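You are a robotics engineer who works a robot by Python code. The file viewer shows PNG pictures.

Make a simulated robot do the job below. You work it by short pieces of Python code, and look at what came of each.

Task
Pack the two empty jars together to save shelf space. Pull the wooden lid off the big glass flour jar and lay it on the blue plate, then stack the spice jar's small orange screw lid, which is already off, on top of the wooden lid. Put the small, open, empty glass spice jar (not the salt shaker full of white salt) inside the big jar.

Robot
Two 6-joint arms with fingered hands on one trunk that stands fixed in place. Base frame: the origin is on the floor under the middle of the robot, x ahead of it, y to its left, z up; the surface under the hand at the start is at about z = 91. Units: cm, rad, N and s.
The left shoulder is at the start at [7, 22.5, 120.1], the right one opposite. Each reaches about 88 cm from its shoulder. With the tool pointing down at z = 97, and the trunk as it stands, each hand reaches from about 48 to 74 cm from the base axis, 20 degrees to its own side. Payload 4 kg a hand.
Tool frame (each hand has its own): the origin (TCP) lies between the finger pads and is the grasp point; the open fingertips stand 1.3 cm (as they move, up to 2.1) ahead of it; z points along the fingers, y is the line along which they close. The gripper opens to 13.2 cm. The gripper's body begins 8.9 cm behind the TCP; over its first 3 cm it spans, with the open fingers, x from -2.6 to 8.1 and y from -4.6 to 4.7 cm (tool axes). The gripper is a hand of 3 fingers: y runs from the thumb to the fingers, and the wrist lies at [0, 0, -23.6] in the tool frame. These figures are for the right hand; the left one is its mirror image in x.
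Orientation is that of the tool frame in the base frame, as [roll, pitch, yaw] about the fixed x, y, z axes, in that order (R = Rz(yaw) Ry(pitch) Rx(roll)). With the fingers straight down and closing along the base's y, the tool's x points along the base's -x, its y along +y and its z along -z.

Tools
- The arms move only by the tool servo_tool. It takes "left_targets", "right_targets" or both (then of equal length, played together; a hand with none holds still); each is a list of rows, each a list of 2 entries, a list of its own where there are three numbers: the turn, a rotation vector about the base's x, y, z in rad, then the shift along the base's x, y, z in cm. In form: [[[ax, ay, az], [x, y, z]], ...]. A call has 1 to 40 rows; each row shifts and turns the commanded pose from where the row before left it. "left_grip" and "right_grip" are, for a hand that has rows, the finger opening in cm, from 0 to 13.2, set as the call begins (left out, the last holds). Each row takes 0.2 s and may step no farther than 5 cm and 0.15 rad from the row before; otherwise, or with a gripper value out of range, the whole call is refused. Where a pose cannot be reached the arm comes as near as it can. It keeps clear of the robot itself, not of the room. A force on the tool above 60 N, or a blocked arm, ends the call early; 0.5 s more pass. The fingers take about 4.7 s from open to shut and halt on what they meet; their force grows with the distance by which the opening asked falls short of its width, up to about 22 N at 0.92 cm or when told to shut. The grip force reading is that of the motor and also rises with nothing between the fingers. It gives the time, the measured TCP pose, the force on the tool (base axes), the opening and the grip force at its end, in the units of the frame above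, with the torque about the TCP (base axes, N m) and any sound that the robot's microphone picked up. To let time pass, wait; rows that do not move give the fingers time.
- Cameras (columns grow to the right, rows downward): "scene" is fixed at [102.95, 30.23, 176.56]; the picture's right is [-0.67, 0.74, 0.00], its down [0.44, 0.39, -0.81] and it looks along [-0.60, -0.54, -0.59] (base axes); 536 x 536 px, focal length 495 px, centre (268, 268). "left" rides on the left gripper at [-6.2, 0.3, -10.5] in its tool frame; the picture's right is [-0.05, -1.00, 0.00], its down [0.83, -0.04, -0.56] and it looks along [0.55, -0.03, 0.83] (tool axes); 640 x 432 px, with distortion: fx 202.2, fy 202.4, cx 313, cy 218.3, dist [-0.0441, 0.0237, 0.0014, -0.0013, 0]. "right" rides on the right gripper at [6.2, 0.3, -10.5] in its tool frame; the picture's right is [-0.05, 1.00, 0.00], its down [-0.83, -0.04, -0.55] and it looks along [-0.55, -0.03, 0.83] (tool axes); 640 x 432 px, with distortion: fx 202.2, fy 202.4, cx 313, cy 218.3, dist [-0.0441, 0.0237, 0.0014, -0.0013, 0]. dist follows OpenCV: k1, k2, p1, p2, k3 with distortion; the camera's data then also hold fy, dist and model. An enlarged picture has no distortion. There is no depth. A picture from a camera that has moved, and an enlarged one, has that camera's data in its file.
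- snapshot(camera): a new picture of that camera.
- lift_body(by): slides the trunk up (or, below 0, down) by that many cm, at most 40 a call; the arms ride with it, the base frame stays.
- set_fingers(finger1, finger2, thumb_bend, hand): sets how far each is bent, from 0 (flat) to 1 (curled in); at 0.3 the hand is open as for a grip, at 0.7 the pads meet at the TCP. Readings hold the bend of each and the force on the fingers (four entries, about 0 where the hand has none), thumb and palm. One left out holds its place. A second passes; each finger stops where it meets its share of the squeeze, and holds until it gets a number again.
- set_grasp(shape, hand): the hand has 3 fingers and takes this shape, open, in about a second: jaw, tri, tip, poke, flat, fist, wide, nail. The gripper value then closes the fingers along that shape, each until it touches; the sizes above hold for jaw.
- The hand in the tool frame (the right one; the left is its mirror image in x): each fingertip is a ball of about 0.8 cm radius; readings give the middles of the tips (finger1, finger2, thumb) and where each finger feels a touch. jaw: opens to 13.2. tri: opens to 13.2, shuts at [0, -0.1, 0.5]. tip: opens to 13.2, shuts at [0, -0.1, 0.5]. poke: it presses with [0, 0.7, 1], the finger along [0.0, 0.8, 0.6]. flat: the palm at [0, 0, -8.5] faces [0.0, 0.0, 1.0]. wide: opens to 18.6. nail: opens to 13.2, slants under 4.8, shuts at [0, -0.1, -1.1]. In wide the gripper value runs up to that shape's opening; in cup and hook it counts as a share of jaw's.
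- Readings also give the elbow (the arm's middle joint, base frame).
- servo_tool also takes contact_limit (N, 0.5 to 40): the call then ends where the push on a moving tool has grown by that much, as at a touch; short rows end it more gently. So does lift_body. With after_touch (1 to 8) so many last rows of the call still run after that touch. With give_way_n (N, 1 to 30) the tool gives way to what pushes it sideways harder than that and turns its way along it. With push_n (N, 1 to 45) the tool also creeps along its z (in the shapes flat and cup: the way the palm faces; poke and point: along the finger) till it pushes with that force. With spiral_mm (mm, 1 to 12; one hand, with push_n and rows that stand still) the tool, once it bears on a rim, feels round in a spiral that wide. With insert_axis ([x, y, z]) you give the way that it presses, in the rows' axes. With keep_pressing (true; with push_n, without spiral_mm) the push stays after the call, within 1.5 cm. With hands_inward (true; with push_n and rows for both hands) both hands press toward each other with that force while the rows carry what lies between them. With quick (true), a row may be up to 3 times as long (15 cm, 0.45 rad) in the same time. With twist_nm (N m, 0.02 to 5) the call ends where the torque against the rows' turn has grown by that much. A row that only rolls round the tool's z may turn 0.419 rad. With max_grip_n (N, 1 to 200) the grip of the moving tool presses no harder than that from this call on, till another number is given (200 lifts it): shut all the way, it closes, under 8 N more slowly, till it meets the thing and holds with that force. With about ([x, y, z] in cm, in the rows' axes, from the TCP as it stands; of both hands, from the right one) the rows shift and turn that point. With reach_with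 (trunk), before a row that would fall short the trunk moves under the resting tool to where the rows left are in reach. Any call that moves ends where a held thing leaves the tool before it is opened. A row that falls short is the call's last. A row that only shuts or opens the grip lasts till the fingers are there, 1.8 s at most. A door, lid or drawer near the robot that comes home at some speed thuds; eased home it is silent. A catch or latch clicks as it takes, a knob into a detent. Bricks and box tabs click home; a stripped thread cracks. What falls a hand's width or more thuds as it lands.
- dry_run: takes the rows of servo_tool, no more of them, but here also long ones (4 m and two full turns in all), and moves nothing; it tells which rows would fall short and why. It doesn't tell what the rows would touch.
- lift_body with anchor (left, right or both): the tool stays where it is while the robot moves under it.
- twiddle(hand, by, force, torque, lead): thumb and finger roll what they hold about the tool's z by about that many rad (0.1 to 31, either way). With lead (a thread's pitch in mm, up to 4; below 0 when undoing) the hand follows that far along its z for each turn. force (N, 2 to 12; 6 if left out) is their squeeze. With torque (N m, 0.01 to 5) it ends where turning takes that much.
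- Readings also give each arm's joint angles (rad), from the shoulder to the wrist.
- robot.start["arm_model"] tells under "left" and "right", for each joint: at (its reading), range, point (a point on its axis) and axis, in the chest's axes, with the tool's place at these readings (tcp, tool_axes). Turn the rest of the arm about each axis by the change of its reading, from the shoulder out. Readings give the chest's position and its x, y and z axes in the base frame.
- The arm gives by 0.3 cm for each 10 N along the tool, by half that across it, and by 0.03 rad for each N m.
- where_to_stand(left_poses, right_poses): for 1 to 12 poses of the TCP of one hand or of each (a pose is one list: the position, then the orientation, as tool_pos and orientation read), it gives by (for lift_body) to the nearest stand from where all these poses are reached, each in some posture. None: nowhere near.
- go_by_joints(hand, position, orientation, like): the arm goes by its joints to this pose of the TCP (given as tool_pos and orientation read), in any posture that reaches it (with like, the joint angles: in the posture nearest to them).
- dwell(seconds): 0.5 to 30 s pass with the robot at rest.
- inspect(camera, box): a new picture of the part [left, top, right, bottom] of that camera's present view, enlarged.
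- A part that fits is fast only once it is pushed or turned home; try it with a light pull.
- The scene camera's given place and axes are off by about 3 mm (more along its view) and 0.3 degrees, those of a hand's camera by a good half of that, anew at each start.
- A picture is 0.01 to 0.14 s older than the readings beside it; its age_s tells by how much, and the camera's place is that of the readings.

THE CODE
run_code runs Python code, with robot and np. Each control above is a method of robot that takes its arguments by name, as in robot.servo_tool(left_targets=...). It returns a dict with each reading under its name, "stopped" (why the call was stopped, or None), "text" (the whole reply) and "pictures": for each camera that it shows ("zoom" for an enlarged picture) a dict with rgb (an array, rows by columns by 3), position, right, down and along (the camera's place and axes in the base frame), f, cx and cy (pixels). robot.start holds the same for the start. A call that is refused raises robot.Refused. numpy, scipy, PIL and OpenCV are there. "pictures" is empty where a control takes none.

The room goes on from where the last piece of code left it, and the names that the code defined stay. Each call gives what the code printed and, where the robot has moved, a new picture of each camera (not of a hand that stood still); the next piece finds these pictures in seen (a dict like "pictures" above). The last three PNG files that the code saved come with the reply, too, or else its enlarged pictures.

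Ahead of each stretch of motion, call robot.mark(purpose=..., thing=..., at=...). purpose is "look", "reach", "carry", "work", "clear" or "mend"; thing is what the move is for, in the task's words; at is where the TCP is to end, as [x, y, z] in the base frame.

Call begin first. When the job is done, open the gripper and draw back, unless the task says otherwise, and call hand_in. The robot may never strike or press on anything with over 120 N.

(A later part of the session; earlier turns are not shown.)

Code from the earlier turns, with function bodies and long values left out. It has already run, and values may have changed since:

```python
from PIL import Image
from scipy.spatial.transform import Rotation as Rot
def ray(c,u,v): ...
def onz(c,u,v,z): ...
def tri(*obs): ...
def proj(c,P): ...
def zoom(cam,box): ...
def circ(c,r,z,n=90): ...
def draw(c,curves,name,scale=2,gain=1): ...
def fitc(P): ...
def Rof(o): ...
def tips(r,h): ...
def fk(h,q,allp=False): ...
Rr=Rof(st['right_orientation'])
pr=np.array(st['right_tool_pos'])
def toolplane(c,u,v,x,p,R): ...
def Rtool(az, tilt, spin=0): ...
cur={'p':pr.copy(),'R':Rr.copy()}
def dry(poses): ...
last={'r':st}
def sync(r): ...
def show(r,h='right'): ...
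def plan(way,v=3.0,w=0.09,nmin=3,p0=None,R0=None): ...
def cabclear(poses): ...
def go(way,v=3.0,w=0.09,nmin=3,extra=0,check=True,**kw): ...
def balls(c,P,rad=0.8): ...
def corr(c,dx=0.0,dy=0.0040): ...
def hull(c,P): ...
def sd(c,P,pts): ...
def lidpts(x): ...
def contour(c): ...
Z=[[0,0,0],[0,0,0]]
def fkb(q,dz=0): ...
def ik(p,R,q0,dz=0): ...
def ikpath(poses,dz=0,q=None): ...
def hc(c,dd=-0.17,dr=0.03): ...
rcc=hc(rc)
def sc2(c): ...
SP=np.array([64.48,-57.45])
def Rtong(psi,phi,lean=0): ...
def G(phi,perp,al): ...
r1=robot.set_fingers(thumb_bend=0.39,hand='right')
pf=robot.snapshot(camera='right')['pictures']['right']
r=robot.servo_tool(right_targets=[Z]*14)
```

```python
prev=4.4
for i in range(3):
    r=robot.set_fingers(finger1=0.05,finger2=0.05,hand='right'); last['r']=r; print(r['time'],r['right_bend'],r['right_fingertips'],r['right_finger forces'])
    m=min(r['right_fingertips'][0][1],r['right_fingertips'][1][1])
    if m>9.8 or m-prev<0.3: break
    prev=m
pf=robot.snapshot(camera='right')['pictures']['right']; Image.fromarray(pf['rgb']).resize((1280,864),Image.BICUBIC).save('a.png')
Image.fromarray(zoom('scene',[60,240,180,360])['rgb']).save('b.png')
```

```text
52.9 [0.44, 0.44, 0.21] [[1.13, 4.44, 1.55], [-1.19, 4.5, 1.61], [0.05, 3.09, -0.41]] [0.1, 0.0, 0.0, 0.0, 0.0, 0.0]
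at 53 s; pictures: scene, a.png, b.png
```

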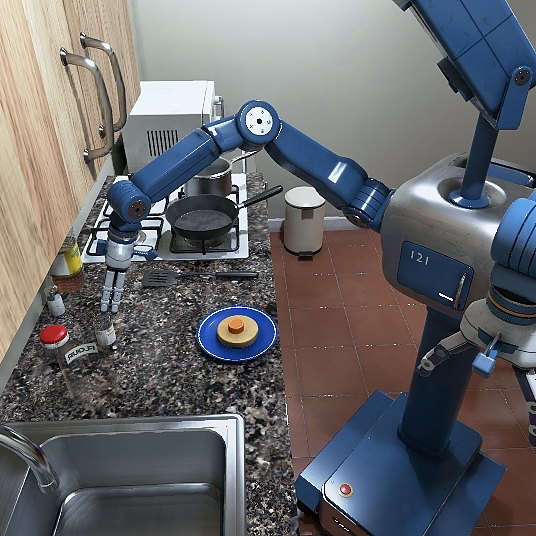

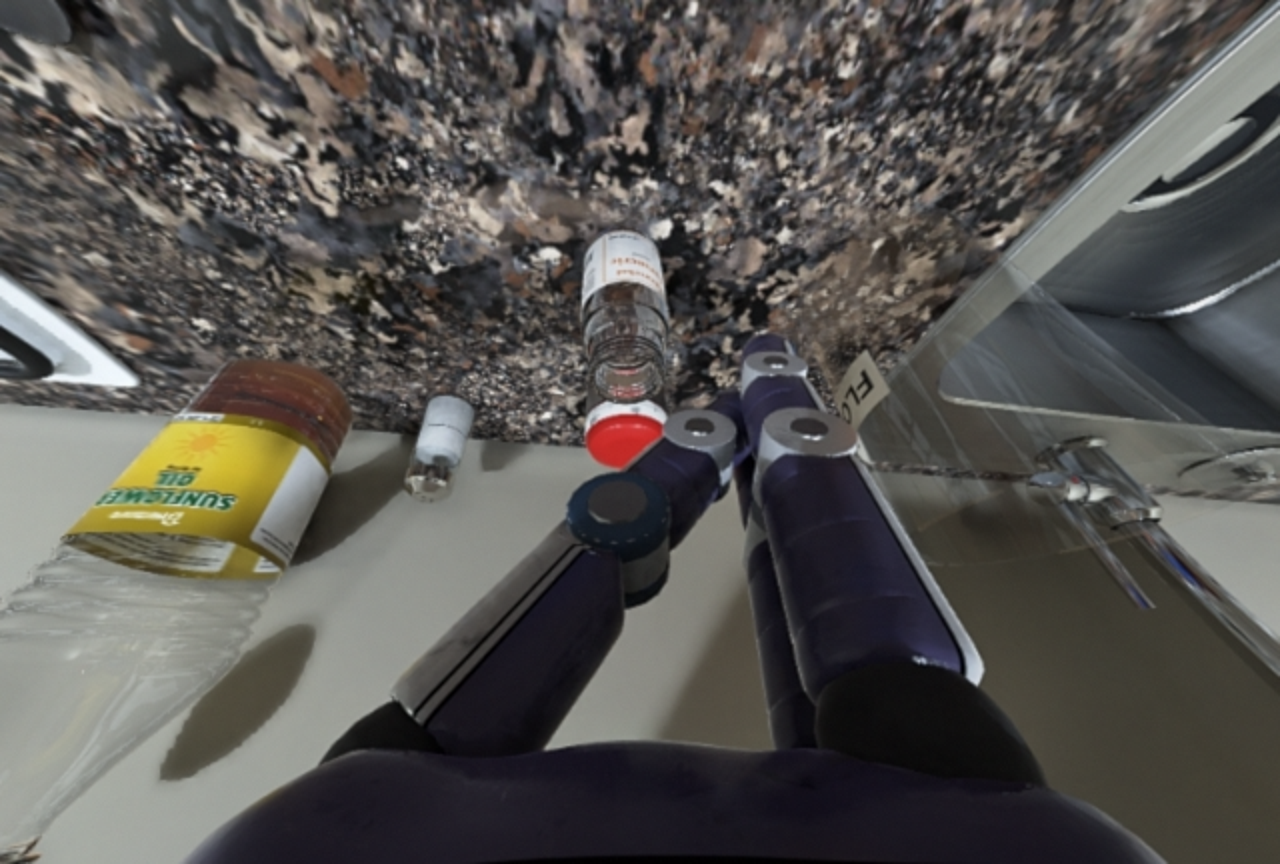

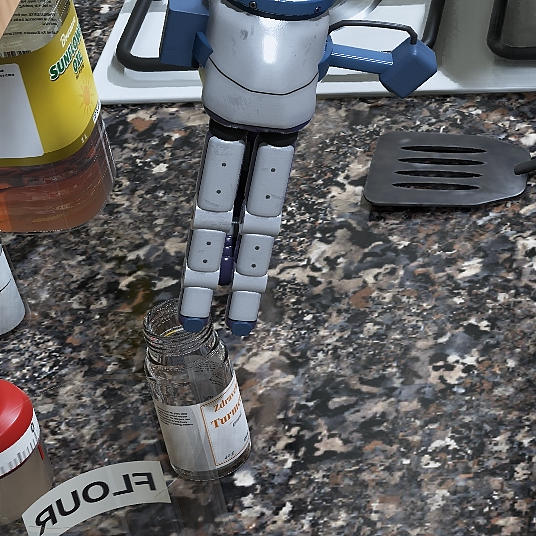

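```python
r=robot.set_fingers(finger1=0.15,finger2=0.15,hand='right'); print(r['time'],r['right_bend'],r['right_fingertips'],r['right_finger forces'])
if r['right_fingertips'][0][1]>5:
    r=robot.servo_tool(right_targets=[Z]*9); print(r['time'],r['right_bend'],r['right_fingertips'],r['right_finger forces'])
last['r']=r
```

```text
53.8 [0.44, 0.44, 0.21] [[1.13, 4.44, 1.55], [-1.19, 4.5, 1.61], [0.05, 3.09, -0.41]] [0.0, 0.0, 0.0, 0.0, 0.0, 0.0]
at 54 s; pictures: scene
```

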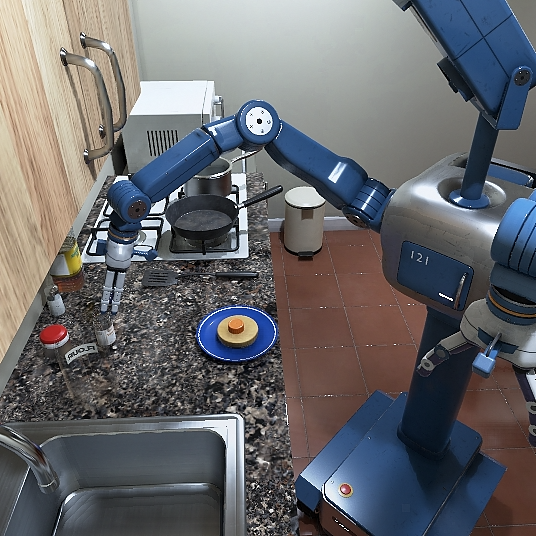

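```python
r=robot.set_fingers(finger1=0.3,finger2=0.3,hand='right'); print(r['time'],r['right_bend'],r['right_fingertips'],r['right_finger forces']); last['r']=r
print(r['text'][r['text'].find('right_tool_pos'):])
```

```text
54.7 [0.44, 0.44, 0.21] [[1.13, 4.44, 1.55], [-1.19, 4.5, 1.61], [0.05, 3.09, -0.41]] [0.0, 0.0, 0.0, 0.0, 0.1, 0.0]
right_tool_pos: [61.69, -55.88, 105.79]
right_orientation: [3.131, 0.342, 2.577]
right_contact_force: [0.8, 0.0, 0.4]
right_mean force: [0.27, 0.04, -0.21]
right_torque: [0.02, -0.04, -0.01]
right_finger_gap: 1.12
right_grasp_force: 0.0
right_shape: fingers
right_bend: [0.44, 0.44, 0.21]
right_finger forces: [0.0, 0.0, 0.0, 0.0, 0.1, 0.0]
right_fingertips: [[1.13, 4.44, 1.55], [-1.19, 4.5, 1.61], [0.05, 3.09, -0.41]]
right_joint angles: [2.546, 0.728, 0.0, 1.285, -0.77, -0.859, -1.138]
right_elbow: [23.2, -44.06, 138.38]
trunk travel left (down, up): [-73.4, 10.6]
chest position: [2.31, 0.01, 120.06]
chest axes: [[0.9998, 0.0, -0.0191], [0.0, 1.0, 0.0], [0.0191, 0.0, 0.9998]]
at 55 s; pictures: scene
```

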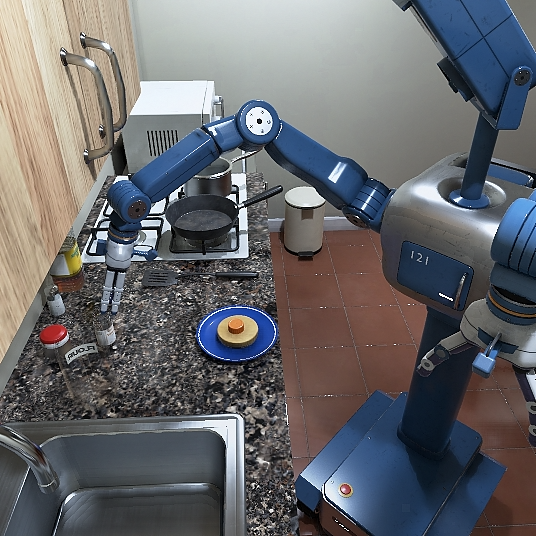

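```python
r=robot.servo_tool(right_targets=[Z],max_grip_n=200); print(r['time'],r['right_bend'],r['right_fingertips'],r['right_shape'])
r=robot.set_fingers(finger1=0.06,finger2=0.06,hand='right'); print(r['time'],r['right_bend'],r['right_fingertips'],r['right_finger forces']); last['r']=r
if 5<r['right_fingertips'][1][1]<9.7:
    r=robot.servo_tool(right_targets=[Z]*8); print(r['time'],r['right_bend'],r['right_fingertips'],r['right_finger forces']); last['r']=r
```

```text
55.4 [0.4, 0.4, 0.22] [[1.25, 5.09, 1.5], [-1.13, 5.12, 1.38], [0.0, 3.45, -0.57]] fingers
56.7 [0.36, 0.35, 0.23] [[1.17, 6.05, 1.18], [-1.18, 6.22, 1.25], [-0.05, 3.47, -0.67]] [0.0, 0.0, 0.1, 0.0, 0.0, 0.0]
58.8 [0.11, 0.16, 0.23] [[1.2, 9.46, -0.54], [-1.22, 8.91, -0.19], [-0.05, 3.47, -0.67]] [0.1, 0.0, 0.0, 0.0, 0.1, 0.0]
at 59 s; pictures: scene, right
```

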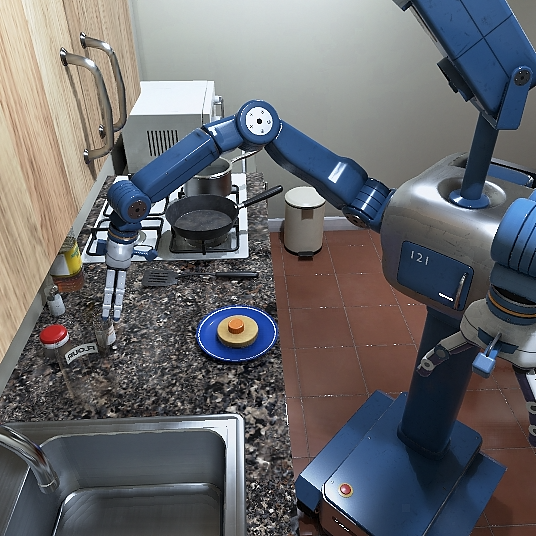

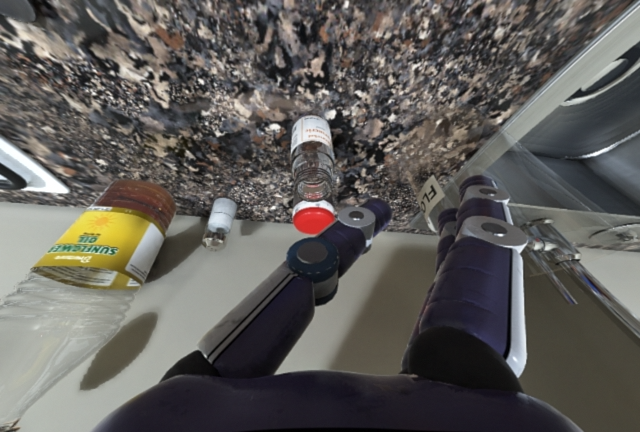

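```python
from scipy.optimize import minimize
JB=np.array([75.5,-44.95]); RIM=107.6; RIN=4.6
def Rt(psi,phi,th):
    s=np.radians(psi); ph=np.array([np.cos(s),np.sin(s),0])
    R=Rot.from_rotvec(-ph*np.radians(th)).as_matrix()@Rtong(psi,phi); return R
def chain(x,pts,rad):
    out=[]
    for i in range(len(pts)-1):
        for u in np.linspace(0,1,9): out.append([x,*(np.array(pts[i])*(1-u)+np.array(pts[i+1])*u),rad[i]*(1-u)+rad[i+1]*u])
    return out
def handmodel(th,fi):
    m=chain(0,th,[1.2,1.2,1.05,0.92])+chain(1.2,fi,[1.1,1.1,0.95,0.8])+chain(-1.2,fi,[1.1,1.1,0.95,0.8])
    for sx in (-1,0,1):
        for sy in (-1,1):
            for z in np.linspace(-9.3,-13,8): m.append([sx*2.0,sy*3.95,z,0.7])
    return np.array(m)
HM=handmodel([(-2.6,-8.8),(0.1,-4.9),(2.0,-2.2),(3.2,-0.4)],[(2.7,-8.85),(6.2,-5.35),(8.15,-2.8),(9.85,-0.8)])
def jarmodel(top,axis):
    out=[];u=np.cross(axis,[1,0,0]);u/=np.linalg.norm(u);v=np.cross(axis,u)
    for h in np.linspace(3,9.8,10):
        for a in np.linspace(0,6.283,16,endpoint=False): out.append([*(top+axis*h+2.1*(np.cos(a)*u+np.sin(a)*v)),0])
    return np.array(out)
def clear(p,R,M):
    W=p+M[:,:3]@R.T; rho=np.linalg.norm(W[:,:2]-JB,axis=1); dz=W[:,2]-RIM
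    d=np.where(dz<0,RIN-rho,np.hypot(np.maximum(0,np.abs(rho-4.76)-0.16),dz)); return d-M[:,3]
def reachd(p,R): return np.linalg.norm(p-23.6*R[:,2]-[7,-22.5,120.1])
for th in (0,4,8,12):
  for phig in (26,30):
    Rg=Rt(143,phig,th); ax=Rg.T@[0,0,-1.]; top=np.array([0,3.3,-0.55])+G(phig,2.5,0)-0.85*ax
    M=np.vstack([HM,jarmodel(top,ax)])
    def pose(x):
        R=Rt(143,x[2],x[3]); return np.array([JB[0]+x[0],JB[1]+x[1],101.4])-R@top,R
    for phi in (30,33,36):
        f=lambda x:-clear(*pose([*x,phi,th]),M).min()+5*max(0,reachd(*pose([*x,phi,th]))-64.1)
        s=minimize(f,[0.1,0.1],method='Nelder-Mead',options=dict(initial_simplex=[[0,0],[.5,0],[0,.5]])); P=pose([*s.x,phi,th]); print(th,phig,phi,s.x,round(clear(*P,M).min(),2),round(reachd(*P),2))
```

```text
0 26 30 [-2.18  0.63] -1.93 64.1
0 26 33 [-1.18  0.38] -0.71 64.1
0 26 36 [-0.2   0.15] -0.0 64.1
0 30 30 [-2.13  0.59] -1.92 64.1
0 30 33 [-1.14  0.34] -0.71 64.1
0 30 36 [-0.17  0.13] -0.12 64.1
4 26 30 [-1.7   0.41] -1.34 64.1
4 26 33 [-0.57  0.59] -0.35 64.1
4 26 36 [0.46 0.54] 0.19 64.1
4 30 30 [-1.66  0.37] -1.33 64.1
4 30 33 [-0.54  0.56] -0.35 64.1
4 30 36 [0.47 0.47] 0.1 64.1
8 26 30 [-1.27  0.18] -0.79 64.1
8 26 33 [-0.03  0.63] -0.24 64.1
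8 26 36 [0.92 0.55] 0.22 64.03
8 30 30 [-1.08  0.59] -0.93 64.1
8 30 33 [0.02 0.68] -0.31 64.1
8 30 36 [1.02 0.55] 0.19 64.1
12 26 30 [-0.61  0.67] -0.77 64.1
12 26 33 [0.46 0.62] -0.2 64.1
12 26 36 [1.16 0.59] 0.03 63.77
12 30 30 [-0.58  0.61] -0.77 64.1
12 30 33 [0.5  0.64] -0.26 64.1
12 30 36 [1.27 0.52] 0.05 63.88
at 59 s; pictures: none, as the robot has not moved
```

```python
for lim in (64.1,65.0,65.8,99):
  for th in (0,5):
    phig=29
    Rg=Rt(143,phig,th); ax=Rg.T@[0,0,-1.]; top=np.array([0,3.3,-0.55])+G(phig,2.5,0)-0.85*ax
    M=np.vstack([HM,jarmodel(top,ax)])
    for phi in (31,34,37,40):
        f=lambda x:-clear(*pose([*x,phi,th]),M).min()+5*max(0,reachd(*pose([*x,phi,th]))-lim)
        s=minimize(f,[0.1,0.1],method='Nelder-Mead',options=dict(initial_simplex=[[0,0],[.5,0],[0,.5]])); P=pose([*s.x,phi,th]); c=clear(*P,M)
        print(lim,th,phi,s.x,round(c.min(),2),round(reachd(*P),2),'thumb/f1/f2/palm/jar',np.array([c[:27].min(),c[27:54].min(),c[54:81].min(),c[81:129].min(),c[129:].min()]))
# where does dry_run put the limit?
for zz in (101,110):
    lo,hi=-4,4
    for i in range(7):
        m=(lo+hi)/2; R=Rt(143,34,5); p=np.array([JB[0]+m*.95,JB[1]-m*.31,zz])-R@top
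        ok='every row' in dry([(p-[6,-2,0],R),(p,R)])['text']
        lo,hi=(m,hi) if ok else (lo,m)
    print(zz,lo,reachd(p,R),ik(p,R,np.array([2.1,.35,0,.7,-.3,-.8,-2.7])))
```

```text
64.1 0 31 [-1.81  0.52] -1.52 64.1 thumb/f1/f2/palm/jar [ 1.86 -1.52 -1.2  -0.47  0.71]
64.1 0 34 [-0.75  0.56] -0.39 64.1 thumb/f1/f2/palm/jar [ 1.53 -0.32 -0.32 -0.39  1.84]
64.1 0 37 [ 0.1  -0.08] 0.05 64.1 thumb/f1/f2/palm/jar [0.74 0.74 0.74 0.05 1.03]
64.1 0 40 [ 0.5  -0.38] 0.04 63.59 thumb/f1/f2/palm/jar [0.27 1.11 1.11 0.04 0.04]
64.1 5 31 [-1.23  0.22] -0.78 64.1 thumb/f1/f2/palm/jar [ 1.05 -0.78 -0.63 -0.7   1.34]
64.1 5 34 [-0.03  0.68] -0.18 64.1 thumb/f1/f2/palm/jar [ 1.03  0.34 -0.18 -0.18  1.84]
64.1 5 37 [0.92 0.4 ] 0.27 64.1 thumb/f1/f2/palm/jar [0.32 1.31 0.5  0.27 0.48]
64.1 5 40 [0.99 0.39] -0.04 63.22 thumb/f1/f2/palm/jar [ 0.23  1.31  0.64 -0.04 -0.04]
65.0 0 31 [-0.95  0.26] -0.62 65.0 thumb/f1/f2/palm/jar [ 1.15 -0.62 -0.42 -0.23  1.61]
65.0 0 34 [ 0.03 -0.02] 0.32 65.0 thumb/f1/f2/palm/jar [0.57 0.59 0.59 0.32 1.62]
65.0 0 37 [ 0.42 -0.31] 0.35 64.46 thumb/f1/f2/palm/jar [0.35 1.09 1.09 0.35 0.64]
65.0 0 40 [ 0.5  -0.38] 0.04 63.59 thumb/f1/f2/palm/jar [0.27 1.11 1.11 0.04 0.04]
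65.0 5 31 [-0.29  0.21] -0.06 65.0 thumb/f1/f2/palm/jar [ 0.55  0.11 -0.06 -0.06  2.25]
65.0 5 34 [0.55 0.32] 0.36 64.76 thumb/f1/f2/palm/jar [0.36 1.02 0.36 0.36 1.27]
65.0 5 37 [0.94 0.38] 0.29 64.13 thumb/f1/f2/palm/jar [0.29 1.34 0.52 0.29 0.45]
65.0 5 40 [0.99 0.39] -0.04 63.22 thumb/f1/f2/palm/jar [ 0.23  1.31  0.64 -0.04 -0.04]
65.8 0 31 [-0.18  0.04] 0.18 65.8 thumb/f1/f2/palm/jar [0.43 0.18 0.24 0.47 2.31]
65.8 0 34 [ 0.14 -0.11] 0.42 65.14 thumb/f1/f2/palm/jar [0.42 0.73 0.73 0.42 1.48]
65.8 0 37 [ 0.42 -0.31] 0.35 64.46 thumb/f1/f2/palm/jar [0.35 1.09 1.09 0.35 0.64]
65.8 0 40 [ 0.5  -0.38] 0.04 63.59 thumb/f1/f2/palm/jar [0.27 1.11 1.11 0.04 0.04]
65.8 5 31 [0.06 0.09] 0.22 65.38 thumb/f1/f2/palm/jar [0.22 0.48 0.22 0.22 2.15]
65.8 5 34 [0.55 0.32] 0.36 64.76 thumb/f1/f2/palm/jar [0.36 1.02 0.36 0.36 1.27]
65.8 5 37 [0.94 0.38] 0.29 64.13 thumb/f1/f2/palm/jar [0.29 1.34 0.52 0.29 0.45]
65.8 5 40 [0.99 0.39] -0.04 63.22 thumb/f1/f2/palm/jar [ 0.23  1.31  0.64 -0.04 -0.04]
99 0 31 [-0.04  0.03] 0.32 65.93 thumb/f1/f2/palm/jar [0.32 0.32 0.32 0.59 2.21]
99 0 34 [ 0.14 -0.11] 0.42 65.14 thumb/f1/f2/palm/jar [0.42 0.73 0.73 0.42 1.48]
99 0 37 [ 0.42 -0.31] 0.35 64.46 thumb/f1/f2/palm/jar [0.35 1.09 1.09 0.35 0.64]
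99 0 40 [ 0.5  -0.38] 0.04 63.59 thumb/f1/f2/palm/jar [0.27 1.11 1.11 0.04 0.04]
99 5 31 [0.06 0.09] 0.22 65.38 thumb/f1/f2/palm/jar [0.22 0.48 0.22 0.22 2.15]
99 5 34 [0.55 0.32] 0.36 64.76 thumb/f1/f2/palm/jar [0.36 1.02 0.36 0.36 1.27]
99 5 37 [0.94 0.38] 0.29 64.13 thumb/f1/f2/palm/jar [0.29 1.34 0.52 0.29 0.45]
99 5 40 [0.99 0.39] -0.04 63.22 thumb/f1/f2/palm/jar [ 0.23  1.31  0.64 -0.04 -0.04]
101 0.125 64.5079392997467 (array([ 1.97,  0.34,  0.  ,  0.68, -0.35, -0.68, -2.61]), np.float64(3.9655995496391495e-14))
110 -0.625 64.55056049045693 (array([ 2.12,  0.33,  0.  ,  0.67, -0.36, -0.83, -2.64]), np.float64(2.907626982118125e-14))
at 59 s; pictures: scene
```

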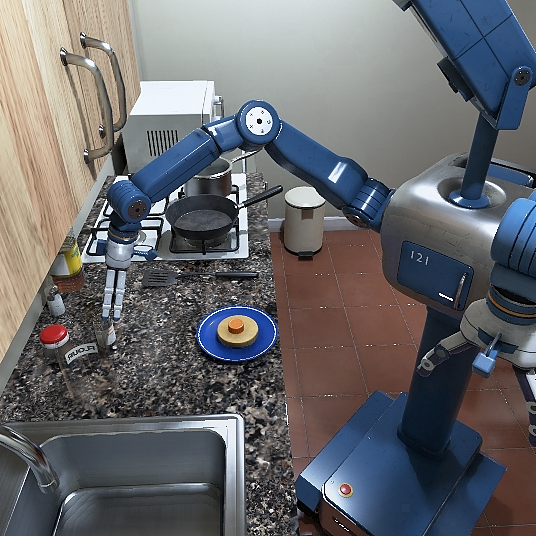

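```python
HO=handmodel([(-2.6,-8.8),(0.26,-4.99),(2.28,-2.36),(3.5,-0.66)],[(2.7,-8.85),(6.3,-5.45),(8.45,-3.0),(10.4,-1.25)])
EX=np.array([[7,0.3,-10.8,2.3],[-5,0,-12,2.3],[-5,0,-14,2.3],[0,0,-14,4.8],[0,0,-19,3.8],[0,0,-23.6,4.8]])
def cyl(poses,M,c,rad,ztop):
    out=[]
    for p,R in poses:
        W=p+M[:,:3]@R.T; out.append((np.hypot(np.maximum(0,np.linalg.norm(W[:,:2]-c,axis=1)-rad),np.maximum(0,W[:,2]-ztop))-M[:,3]).min())
    return np.array(out)
RG=Rt(143,31,5); ax=RG.T@[0,0,-1.]; top=np.array([0,3.5,-0.66])+G(31,2.6,0)-0.85*ax
top[0]=-ax[0]*1.7
PG=np.array([*SP,100.8])-RG@top; print(PG,top,ax)
sync(last['r'])
way=[(PG+[0,0,5.6],RG)]
rows,poses=plan(way,3,0.11); MM=np.vstack([HO,EX])
c1=cyl(poses,MM,SP,1.7,100.8);c2=cyl(poses,MM,JB,4.95,RIM); print(c1,c2,ikpath(poses)[-1])
if min(c1.min(),c2.min())>0.8:
    robot.mark(purpose='reach',thing='small open glass spice jar',at=PG.tolist())
    r=robot.set_fingers(finger1=0.0,finger2=0.0,hand='right'); print(r['time'],r['right_bend'],r['right_fingertips'])
    r=go(way,v=3,w=0.11)
    zr11=zoom('right',[330,120,550,290]); zs9=zoom('scene',[50,250,170,370])
```

```text
[ 69.11 -61.17 101.18] [-0.15  5.29 -2.72] [0.09 0.51 0.85]
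[5.43 5.26 5.05 4.83 4.62 4.41 4.24 4.09 4.   3.93 3.88 3.34 2.54 2.01
 1.81] [ 2.41  2.6   2.93  3.33  3.81  4.34  4.91  5.53  6.19  6.89  7.63  8.41
  9.21  9.79 10.07] [ 2.32  0.67  0.    0.97 -0.55 -0.7  -2.79  0.  ]
59.7 [0.01, 0.0, 0.28] [[1.23, 10.14, -1.15], [-1.18, 10.18, -1.21], [-0.01, 3.61, -0.77]]
rows 15 cupboard 16.5 aim [ 69.11 -61.17 106.78] [-2.601, 0.087, -2.217]
t 63.1 stopped None
   tool_pos [69.44, -61.25, 106.75]
   orientation [-2.605, 0.099, -2.206]
   contact_force [-0.1, 0.5, 0.3]
   torque [-0.01, 0.0, 0.03]
   finger_gap 5.42
   grasp_force 0.0
   bend [0.0, 0.0, 0.28]
   finger forces [0.1, 0.1, 0.0, 0.1, 0.0, 0.0]
   fingertips [[1.16, 10.31, -1.31], [-1.16, 10.26, -1.27], [-0.01, 3.61, -0.77]]
   joint angles [2.311, 0.672, 0.0, 0.951, -0.51, -0.712, -2.836]
   elbow [27.39, -42.59, 134.9]
   tips(base) [[61.33, -56.19, 102.51], [62.75, -54.37, 102.73], [66.7, -59.07, 105.57]]
  * right joints allow a turn about the tool's z of [5.76, 0.0]
at 63 s; pictures: scene, right, 163_zoom.png, 164_zoom.png
```

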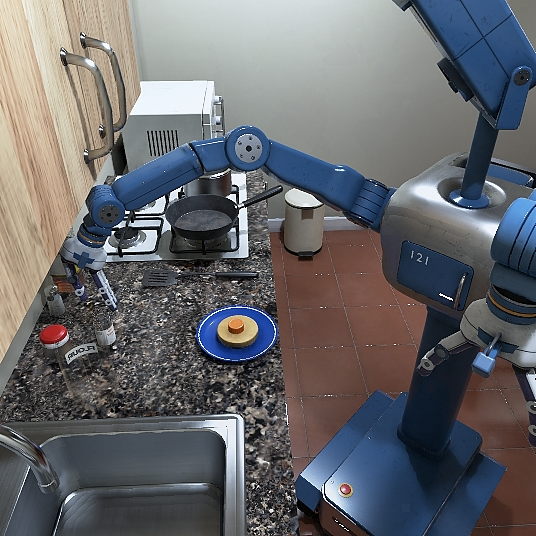

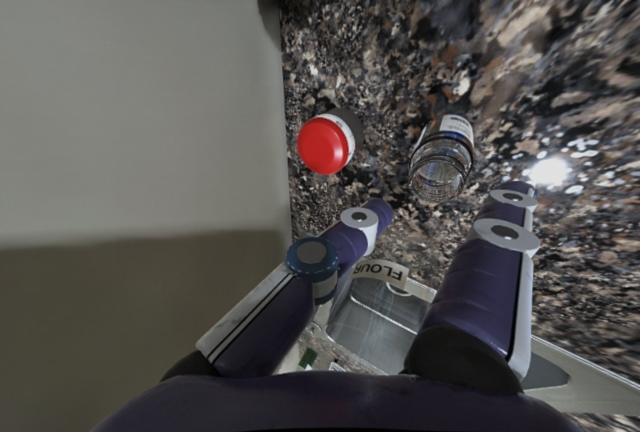

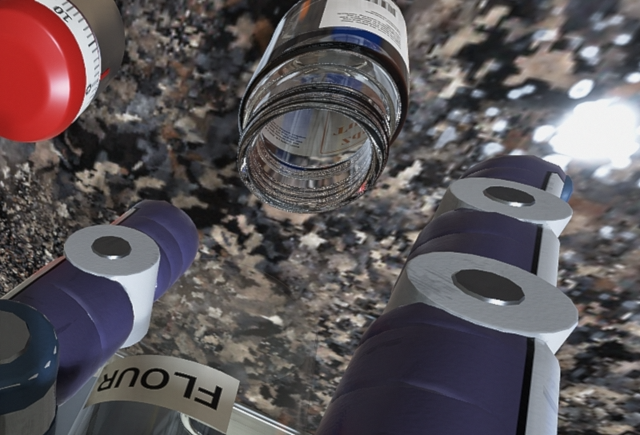

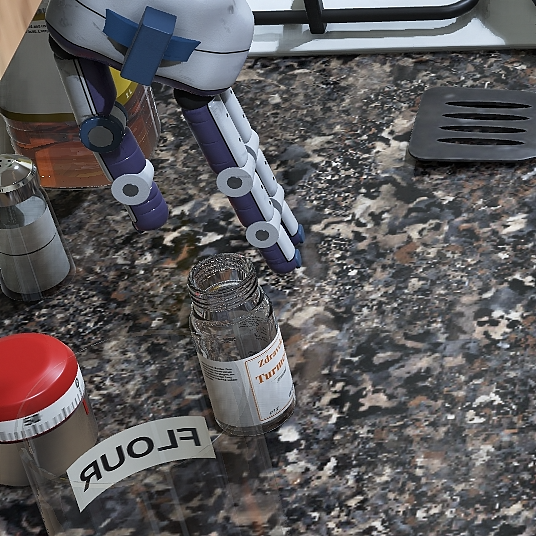

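```python
r=last['r']; pm=np.array(r['right_tool_pos']); Rm=Rof(r['right_orientation'])
def spheres(c,M,p,R):
    a=np.linspace(0,6.28,36)[:,None]; out=[]
    for m in M:
        w=p+R@m[:3]; d=w-c['position']; d/=np.linalg.norm(d); u=np.cross(d,c['down']);u/=np.linalg.norm(u);v=np.cross(d,u)
        out.append(w+m[3]*(np.cos(a)*u+np.sin(a)*v))
    return np.vstack(out)
sel=HO[[0,8,17,26,27,35,44,53,54,62,71,80]]; palm=HO[81::8]
for c,nm in ((hc(zr11),'a.png'),(sc2(zs9),'b.png')):
    draw(c,[circ(SP,1.65,100.8),circ(SP,2.1,97.8),spheres(c,sel,pm,Rm)]+([spheres(c,palm,pm,Rm)] if nm=='b.png' else []),nm)
print(fitc([onz(hc(zr11),u,v,100.8) for u,v in [(240,160),(300,213),(378,160),(320,103),(262,197),(355,195)]]))
```

```text
(array([ 64.51, -57.37]), np.float64(1.5770194237308215))
at 63 s; pictures: a.png, b.png
```

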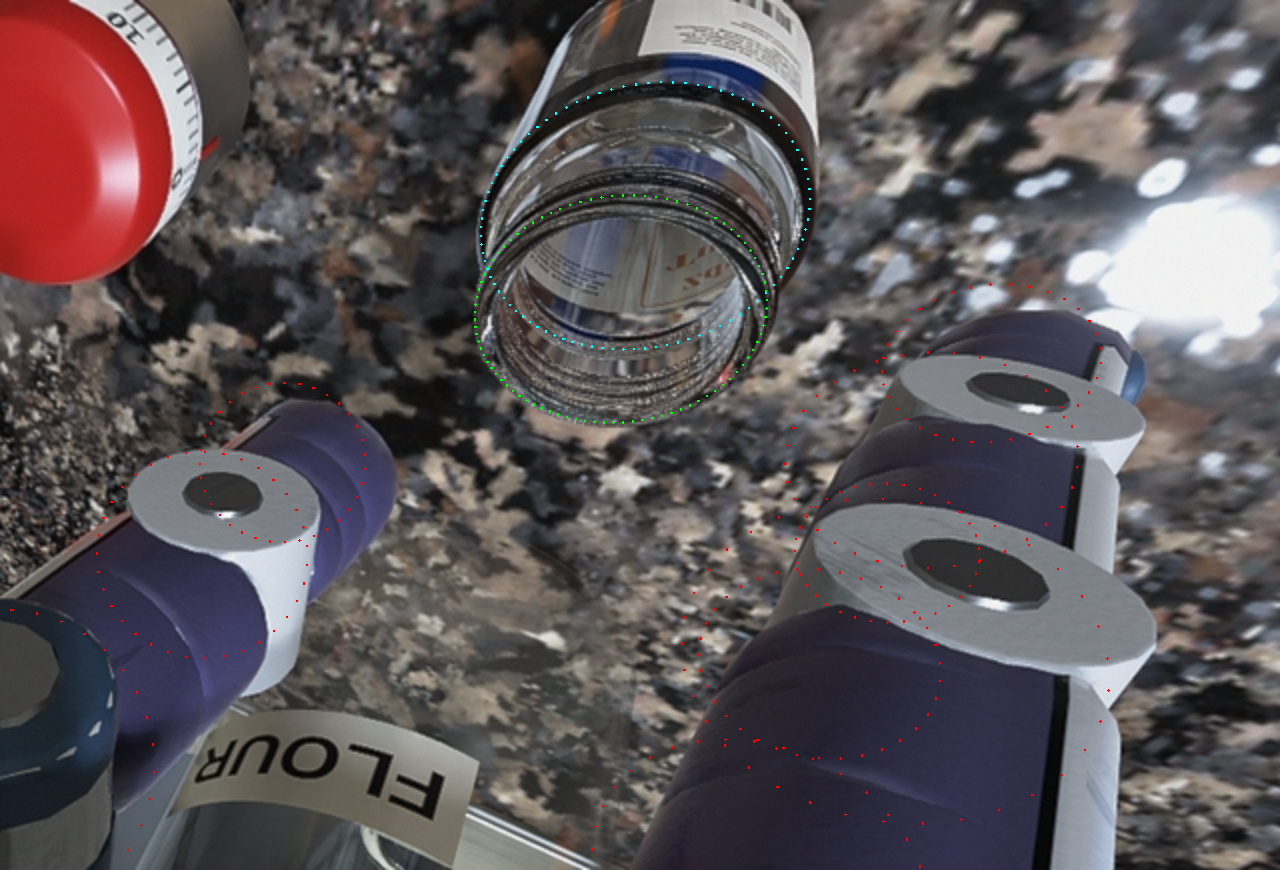

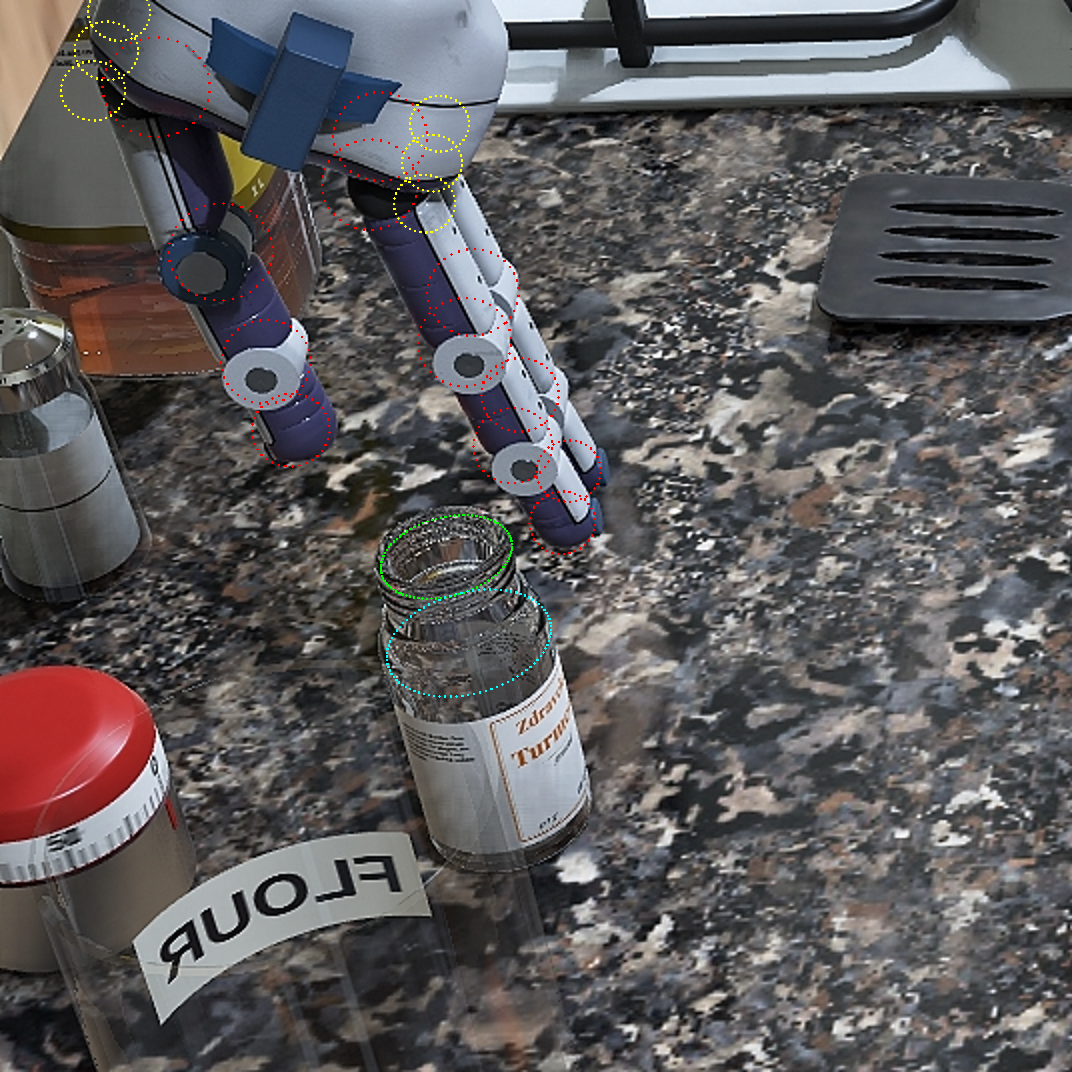

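```python
SP=np.array([64.5,-57.4])
top=np.array([0,3.61,-0.77])+G(31,2.6,0)-0.9*ax; top[0]=-ax[0]*1.7
PG=np.array([*SP,100.8])-RG@top
def topnow(r): return np.array(r['right_tool_pos'])+Rof(r['right_orientation'])@top
r=go([(PG+[0,0,1.7],RG)],v=1.3,nmin=4)
err=topnow(r)-[*SP,102.5]; print('err',err)
if not r['stopped'] and np.abs(err).max()<0.5:
    r=go([(PG-err*0.8,RG)],nmin=4,contact_limit=2.5); print('top',topnow(r))
    zr11=zoom('right',[330,140,550,310]); zs9=zoom('scene',[55,270,155,370])
```

```text
rows 5 cupboard 18.0 aim [ 69.26 -61.2  102.79] [-2.601, 0.087, -2.217]
t 64.6 stopped None
   tool_pos [69.28, -61.08, 102.85]
   orientation [-2.609, 0.094, -2.207]
   contact_force [0.5, -0.8, 0.2]
   torque [0.03, -0.02, -0.01]
   finger_gap 5.42
   grasp_force 0.0
   bend [0.0, 0.0, 0.28]
   finger forces [0.0, 0.0, 0.1, 0.0, 0.0, 0.0]
   fingertips [[1.16, 10.31, -1.31], [-1.16, 10.26, -1.27], [-0.01, 3.61, -0.77]]
   joint angles [2.244, 0.679, 0.0, 0.967, -0.497, -0.639, -2.831]
   elbow [28.36, -42.76, 133.39]
   tips(base) [[61.14, -56.03, 98.65], [62.57, -54.21, 98.86], [66.54, -58.9, 101.69]]
  * right joints allow a turn about the tool's z of [5.76, 0.0]
err [-0.02  0.08  0.11]
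rows 4 cupboard 21.9 aim [ 69.28 -61.27 101.  ] [-2.601, 0.087, -2.217]
t 65.8 stopped None
   tool_pos [69.54, -61.35, 101.16]
   orientation [-2.608, 0.093, -2.206]
   contact_force [-0.2, -0.8, 0.2]
   torque [0.01, 0.06, 0.02]
   finger_gap 5.42
   grasp_force 0.8
   bend [0.0, 0.0, 0.28]
   finger forces [0.1, 0.0, 0.1, 0.1, 0.0, 0.1]
   fingertips [[1.16, 10.31, -1.31], [-1.16, 10.26, -1.27], [-0.01, 3.61, -0.77]]
   joint angles [2.204, 0.679, 0.0, 0.96, -0.473, -0.607, -2.843]
   elbow [28.84, -42.94, 132.52]
   tips(base) [[61.4, -56.31, 96.95], [62.82, -54.49, 97.16], [66.79, -59.18, 99.99]]
  * right joints allow a turn about the tool's z of [5.934, 0.0]
top [ 64.74 -57.6  100.92]
at 66 s; pictures: scene, right, 170_zoom.png, 171_zoom.png
```

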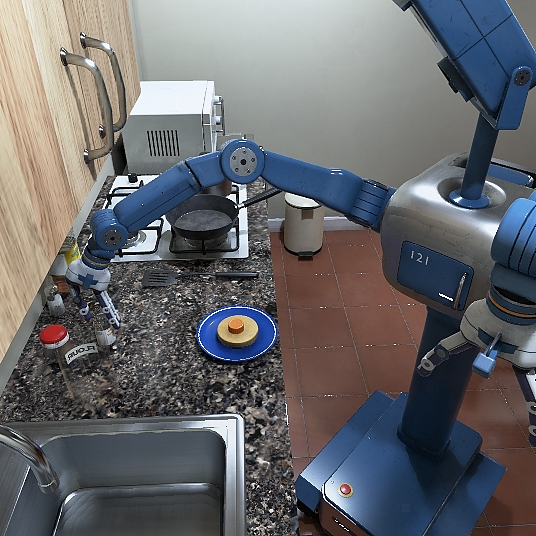

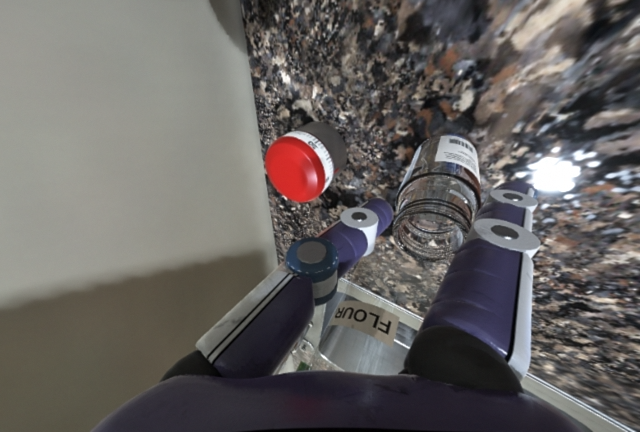

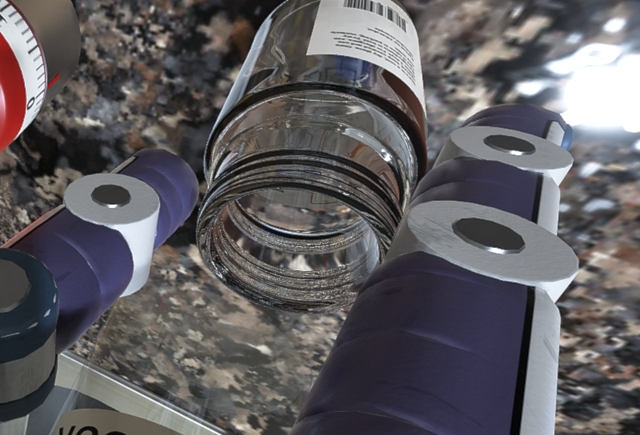

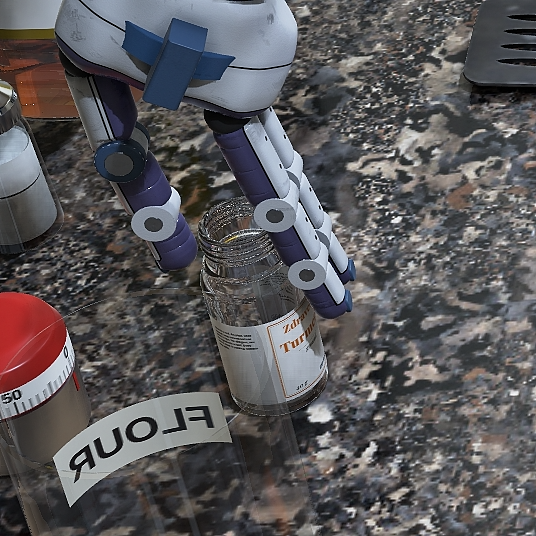

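```python
r=robot.set_fingers(finger1=0.22,finger2=0.22,hand='right'); last['r']=r; show(r)
zr11=zoom('right',[310,120,530,290]); zs9=zoom('scene',[55,270,155,370])
```

```text
t 66.8 stopped None
   tool_pos [69.39, -61.34, 101.08]
   orientation [-2.612, 0.094, -2.209]
   contact_force [-0.3, 0.7, 0.4]
   torque [0.0, 0.04, 0.03]
   finger_gap 4.71
   grasp_force 4.8
   bend [0.1, 0.12, 0.21]
   finger forces [3.2, 1.5, 0.1, 0.1, 4.2, 0.0]
   fingertips [[1.23, 9.28, -0.42], [-1.21, 9.09, -0.28], [-0.01, 3.22, -0.4]]
   joint angles [2.204, 0.679, 0.0, 0.958, -0.471, -0.613, -2.845]
   elbow [28.84, -42.94, 132.52]
   tips(base) [[62.3, -57.1, 96.66], [63.94, -55.29, 96.86], [67.07, -59.46, 99.81]]
  * left_mean force [0.18, -0.26, 0.13]
  * right_mean force [-0.22, 0.25, 0.52]
  * right_touch [[0.98, 7.79, -1.2], [-0.73, 7.83, -0.98], [-0.16, 3.67, -0.92]]
at 67 s; pictures: scene, right, 174_zoom.png, 175_zoom.png
```

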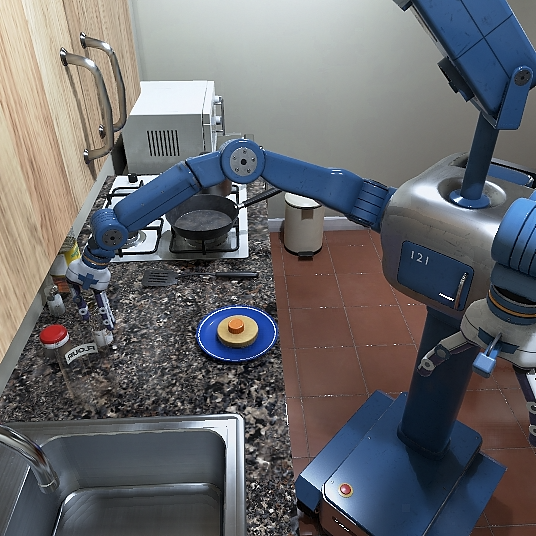

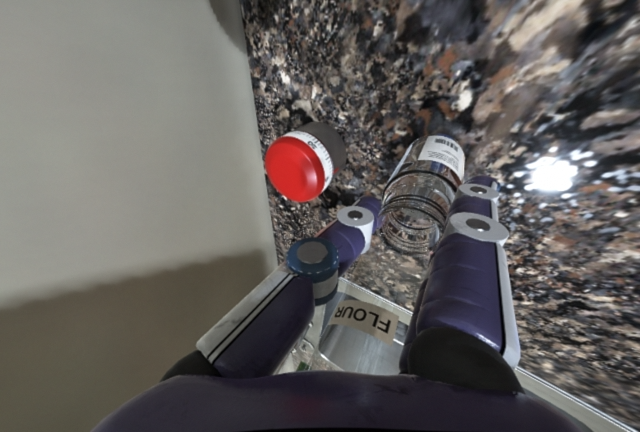

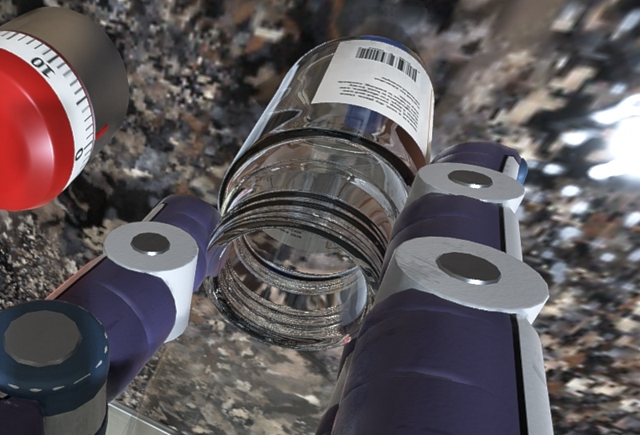

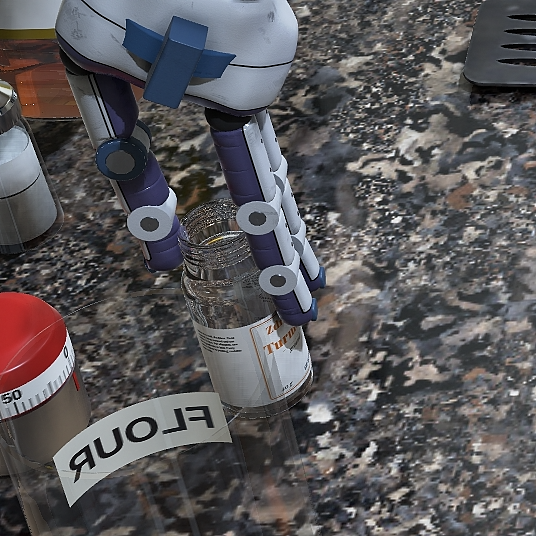

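```python
r=robot.set_fingers(finger1=0.27,finger2=0.27,hand='right'); last['r']=r; show(r); rgr=r
robot.mark(purpose='carry',thing='small open glass spice jar into the big jar',at=[80.3,-48.0,101.9])
if r['right_finger forces'][4]>4:
    r=go([(cur['p']+[0,0,3.0],Rt(141,31,5))],v=1.2,nmin=4,extra=2)
    zr11=zoom('right',[310,100,530,290]); zs9=zoom('scene',[50,260,150,360])
```

```text
t 67.7 stopped None
   tool_pos [69.41, -61.34, 101.08]
   orientation [-2.612, 0.094, -2.209]
   contact_force [0.2, 0.7, 1.5]
   torque [0.05, 0.04, -0.03]
   finger_gap 4.69
   grasp_force 4.3
   bend [0.11, 0.12, 0.21]
   finger forces [0.1, 4.3, 0.0, 0.1, 4.4, 0.0]
   fingertips [[1.17, 9.26, -0.35], [-1.21, 9.09, -0.28], [0.01, 3.25, -0.56]]
   joint angles [2.204, 0.679, 0.0, 0.958, -0.471, -0.613, -2.845]
   elbow [28.84, -42.94, 132.52]
   tips(base) [[62.4, -57.08, 96.61], [63.96, -55.29, 96.86], [66.99, -59.42, 99.93]]
  * left_mean force [0.34, -0.02, 0.19]
  * right_mean force [-0.61, 0.66, 0.98]
  * right_touch [None, [-0.68, 6.27, -2.95], [-0.11, 3.71, -1.03]]
rows 5 cupboard 20.4 aim [ 69.28 -61.27 104.  ] [-2.601, 0.087, -2.251]
t 69.2 stopped None
   tool_pos [69.41, -61.25, 103.92]
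   orientation [-2.606, 0.097, -2.24]
   contact_force [-0.2, -0.3, -0.9]
   torque [-0.06, 0.0, -0.02]
   finger_gap 4.71
   grasp_force 4.1
   bend [0.11, 0.13, 0.21]
   finger forces [0.1, 3.6, 0.1, 0.1, 4.2, 0.0]
   fingertips [[1.17, 9.26, -0.35], [-1.16, 9.0, -0.23], [0.01, 3.25, -0.56]]
   joint angles [2.258, 0.67, 0.0, 0.963, -0.527, -0.658, -2.775]
   elbow [28.2, -42.53, 133.71]
   tips(base) [[62.57, -56.78, 99.4], [64.23, -55.14, 99.66], [67.06, -59.26, 102.75]]
  * left_mean force [-0.34, -0.55, -0.23]
  * right_mean force [-0.05, 0.14, -0.69]
  * right_touch [None, [-0.75, 6.15, -2.89], [-0.18, 3.67, -0.91]]
  * right joints allow a turn about the tool's z of [5.76, -0.175]
at 69 s; pictures: scene, right, 180_zoom.png, 181_zoom.png
```

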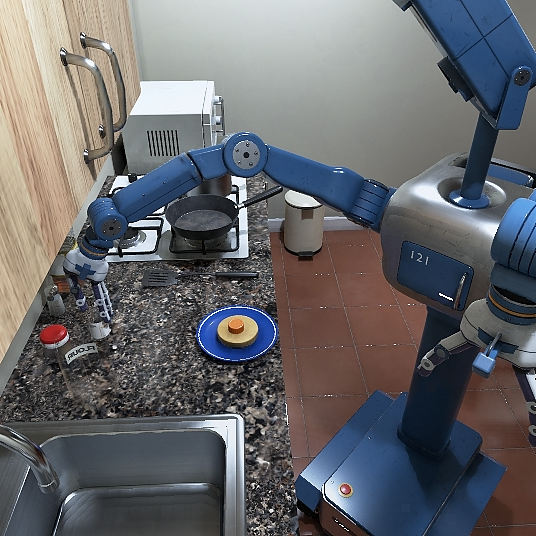

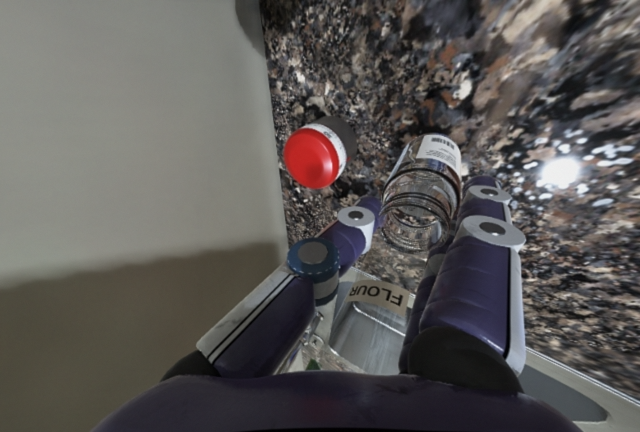

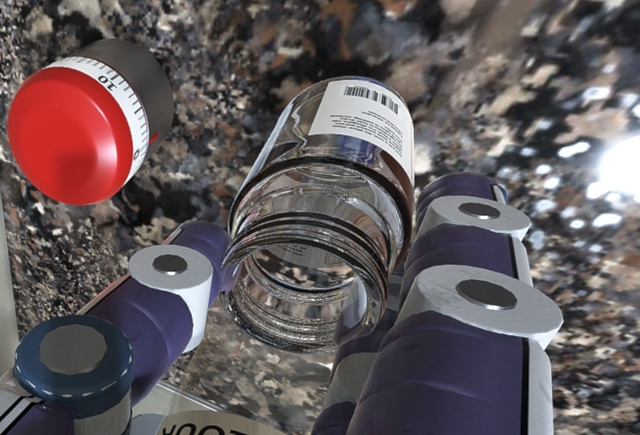

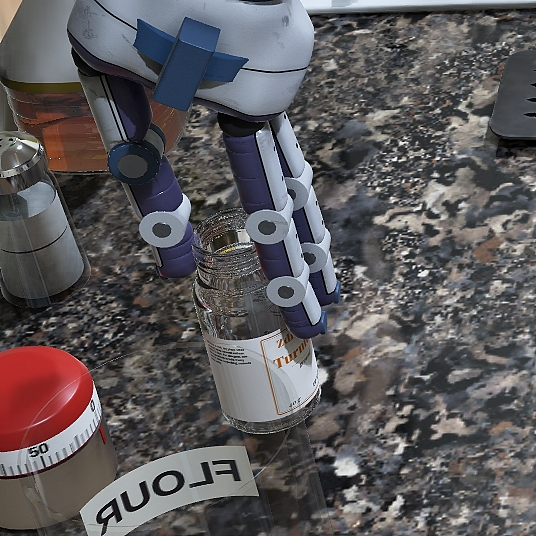

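```python
r=robot.set_fingers(finger1=0.34,hand='right'); last['r']=r; show(r)
zr12=zoom('right',[310,100,530,290]); zs10=zoom('scene',[50,260,150,360])
```

```text
t 70.2 stopped None
   tool_pos [69.42, -61.26, 103.89]
   orientation [-2.606, 0.097, -2.24]
   contact_force [-0.1, -0.3, -1.6]
   torque [-0.02, -0.02, 0.01]
   finger_gap 4.15
   grasp_force 4.6
   bend [0.17, 0.16, 0.22]
   finger forces [4.7, 0.3, 0.0, 0.0, 4.7, 0.0]
   fingertips [[1.21, 8.7, -0.04], [-1.24, 8.6, 0.01], [0.01, 3.25, -0.56]]
   joint angles [2.258, 0.67, 0.0, 0.963, -0.527, -0.656, -2.775]
   elbow [28.2, -42.53, 133.71]
   tips(base) [[63.05, -57.22, 99.39], [64.65, -55.37, 99.63], [67.07, -59.27, 102.72]]
  * left_mean force [-0.12, 0.12, 0.33]
  * right_mean force [0.12, -0.12, -0.63]
  * right_touch [[0.89, 8.0, -0.26], None, [-0.04, 3.83, -0.76]]
at 70 s; pictures: scene, right, 184_zoom.png, 185_zoom.png
```

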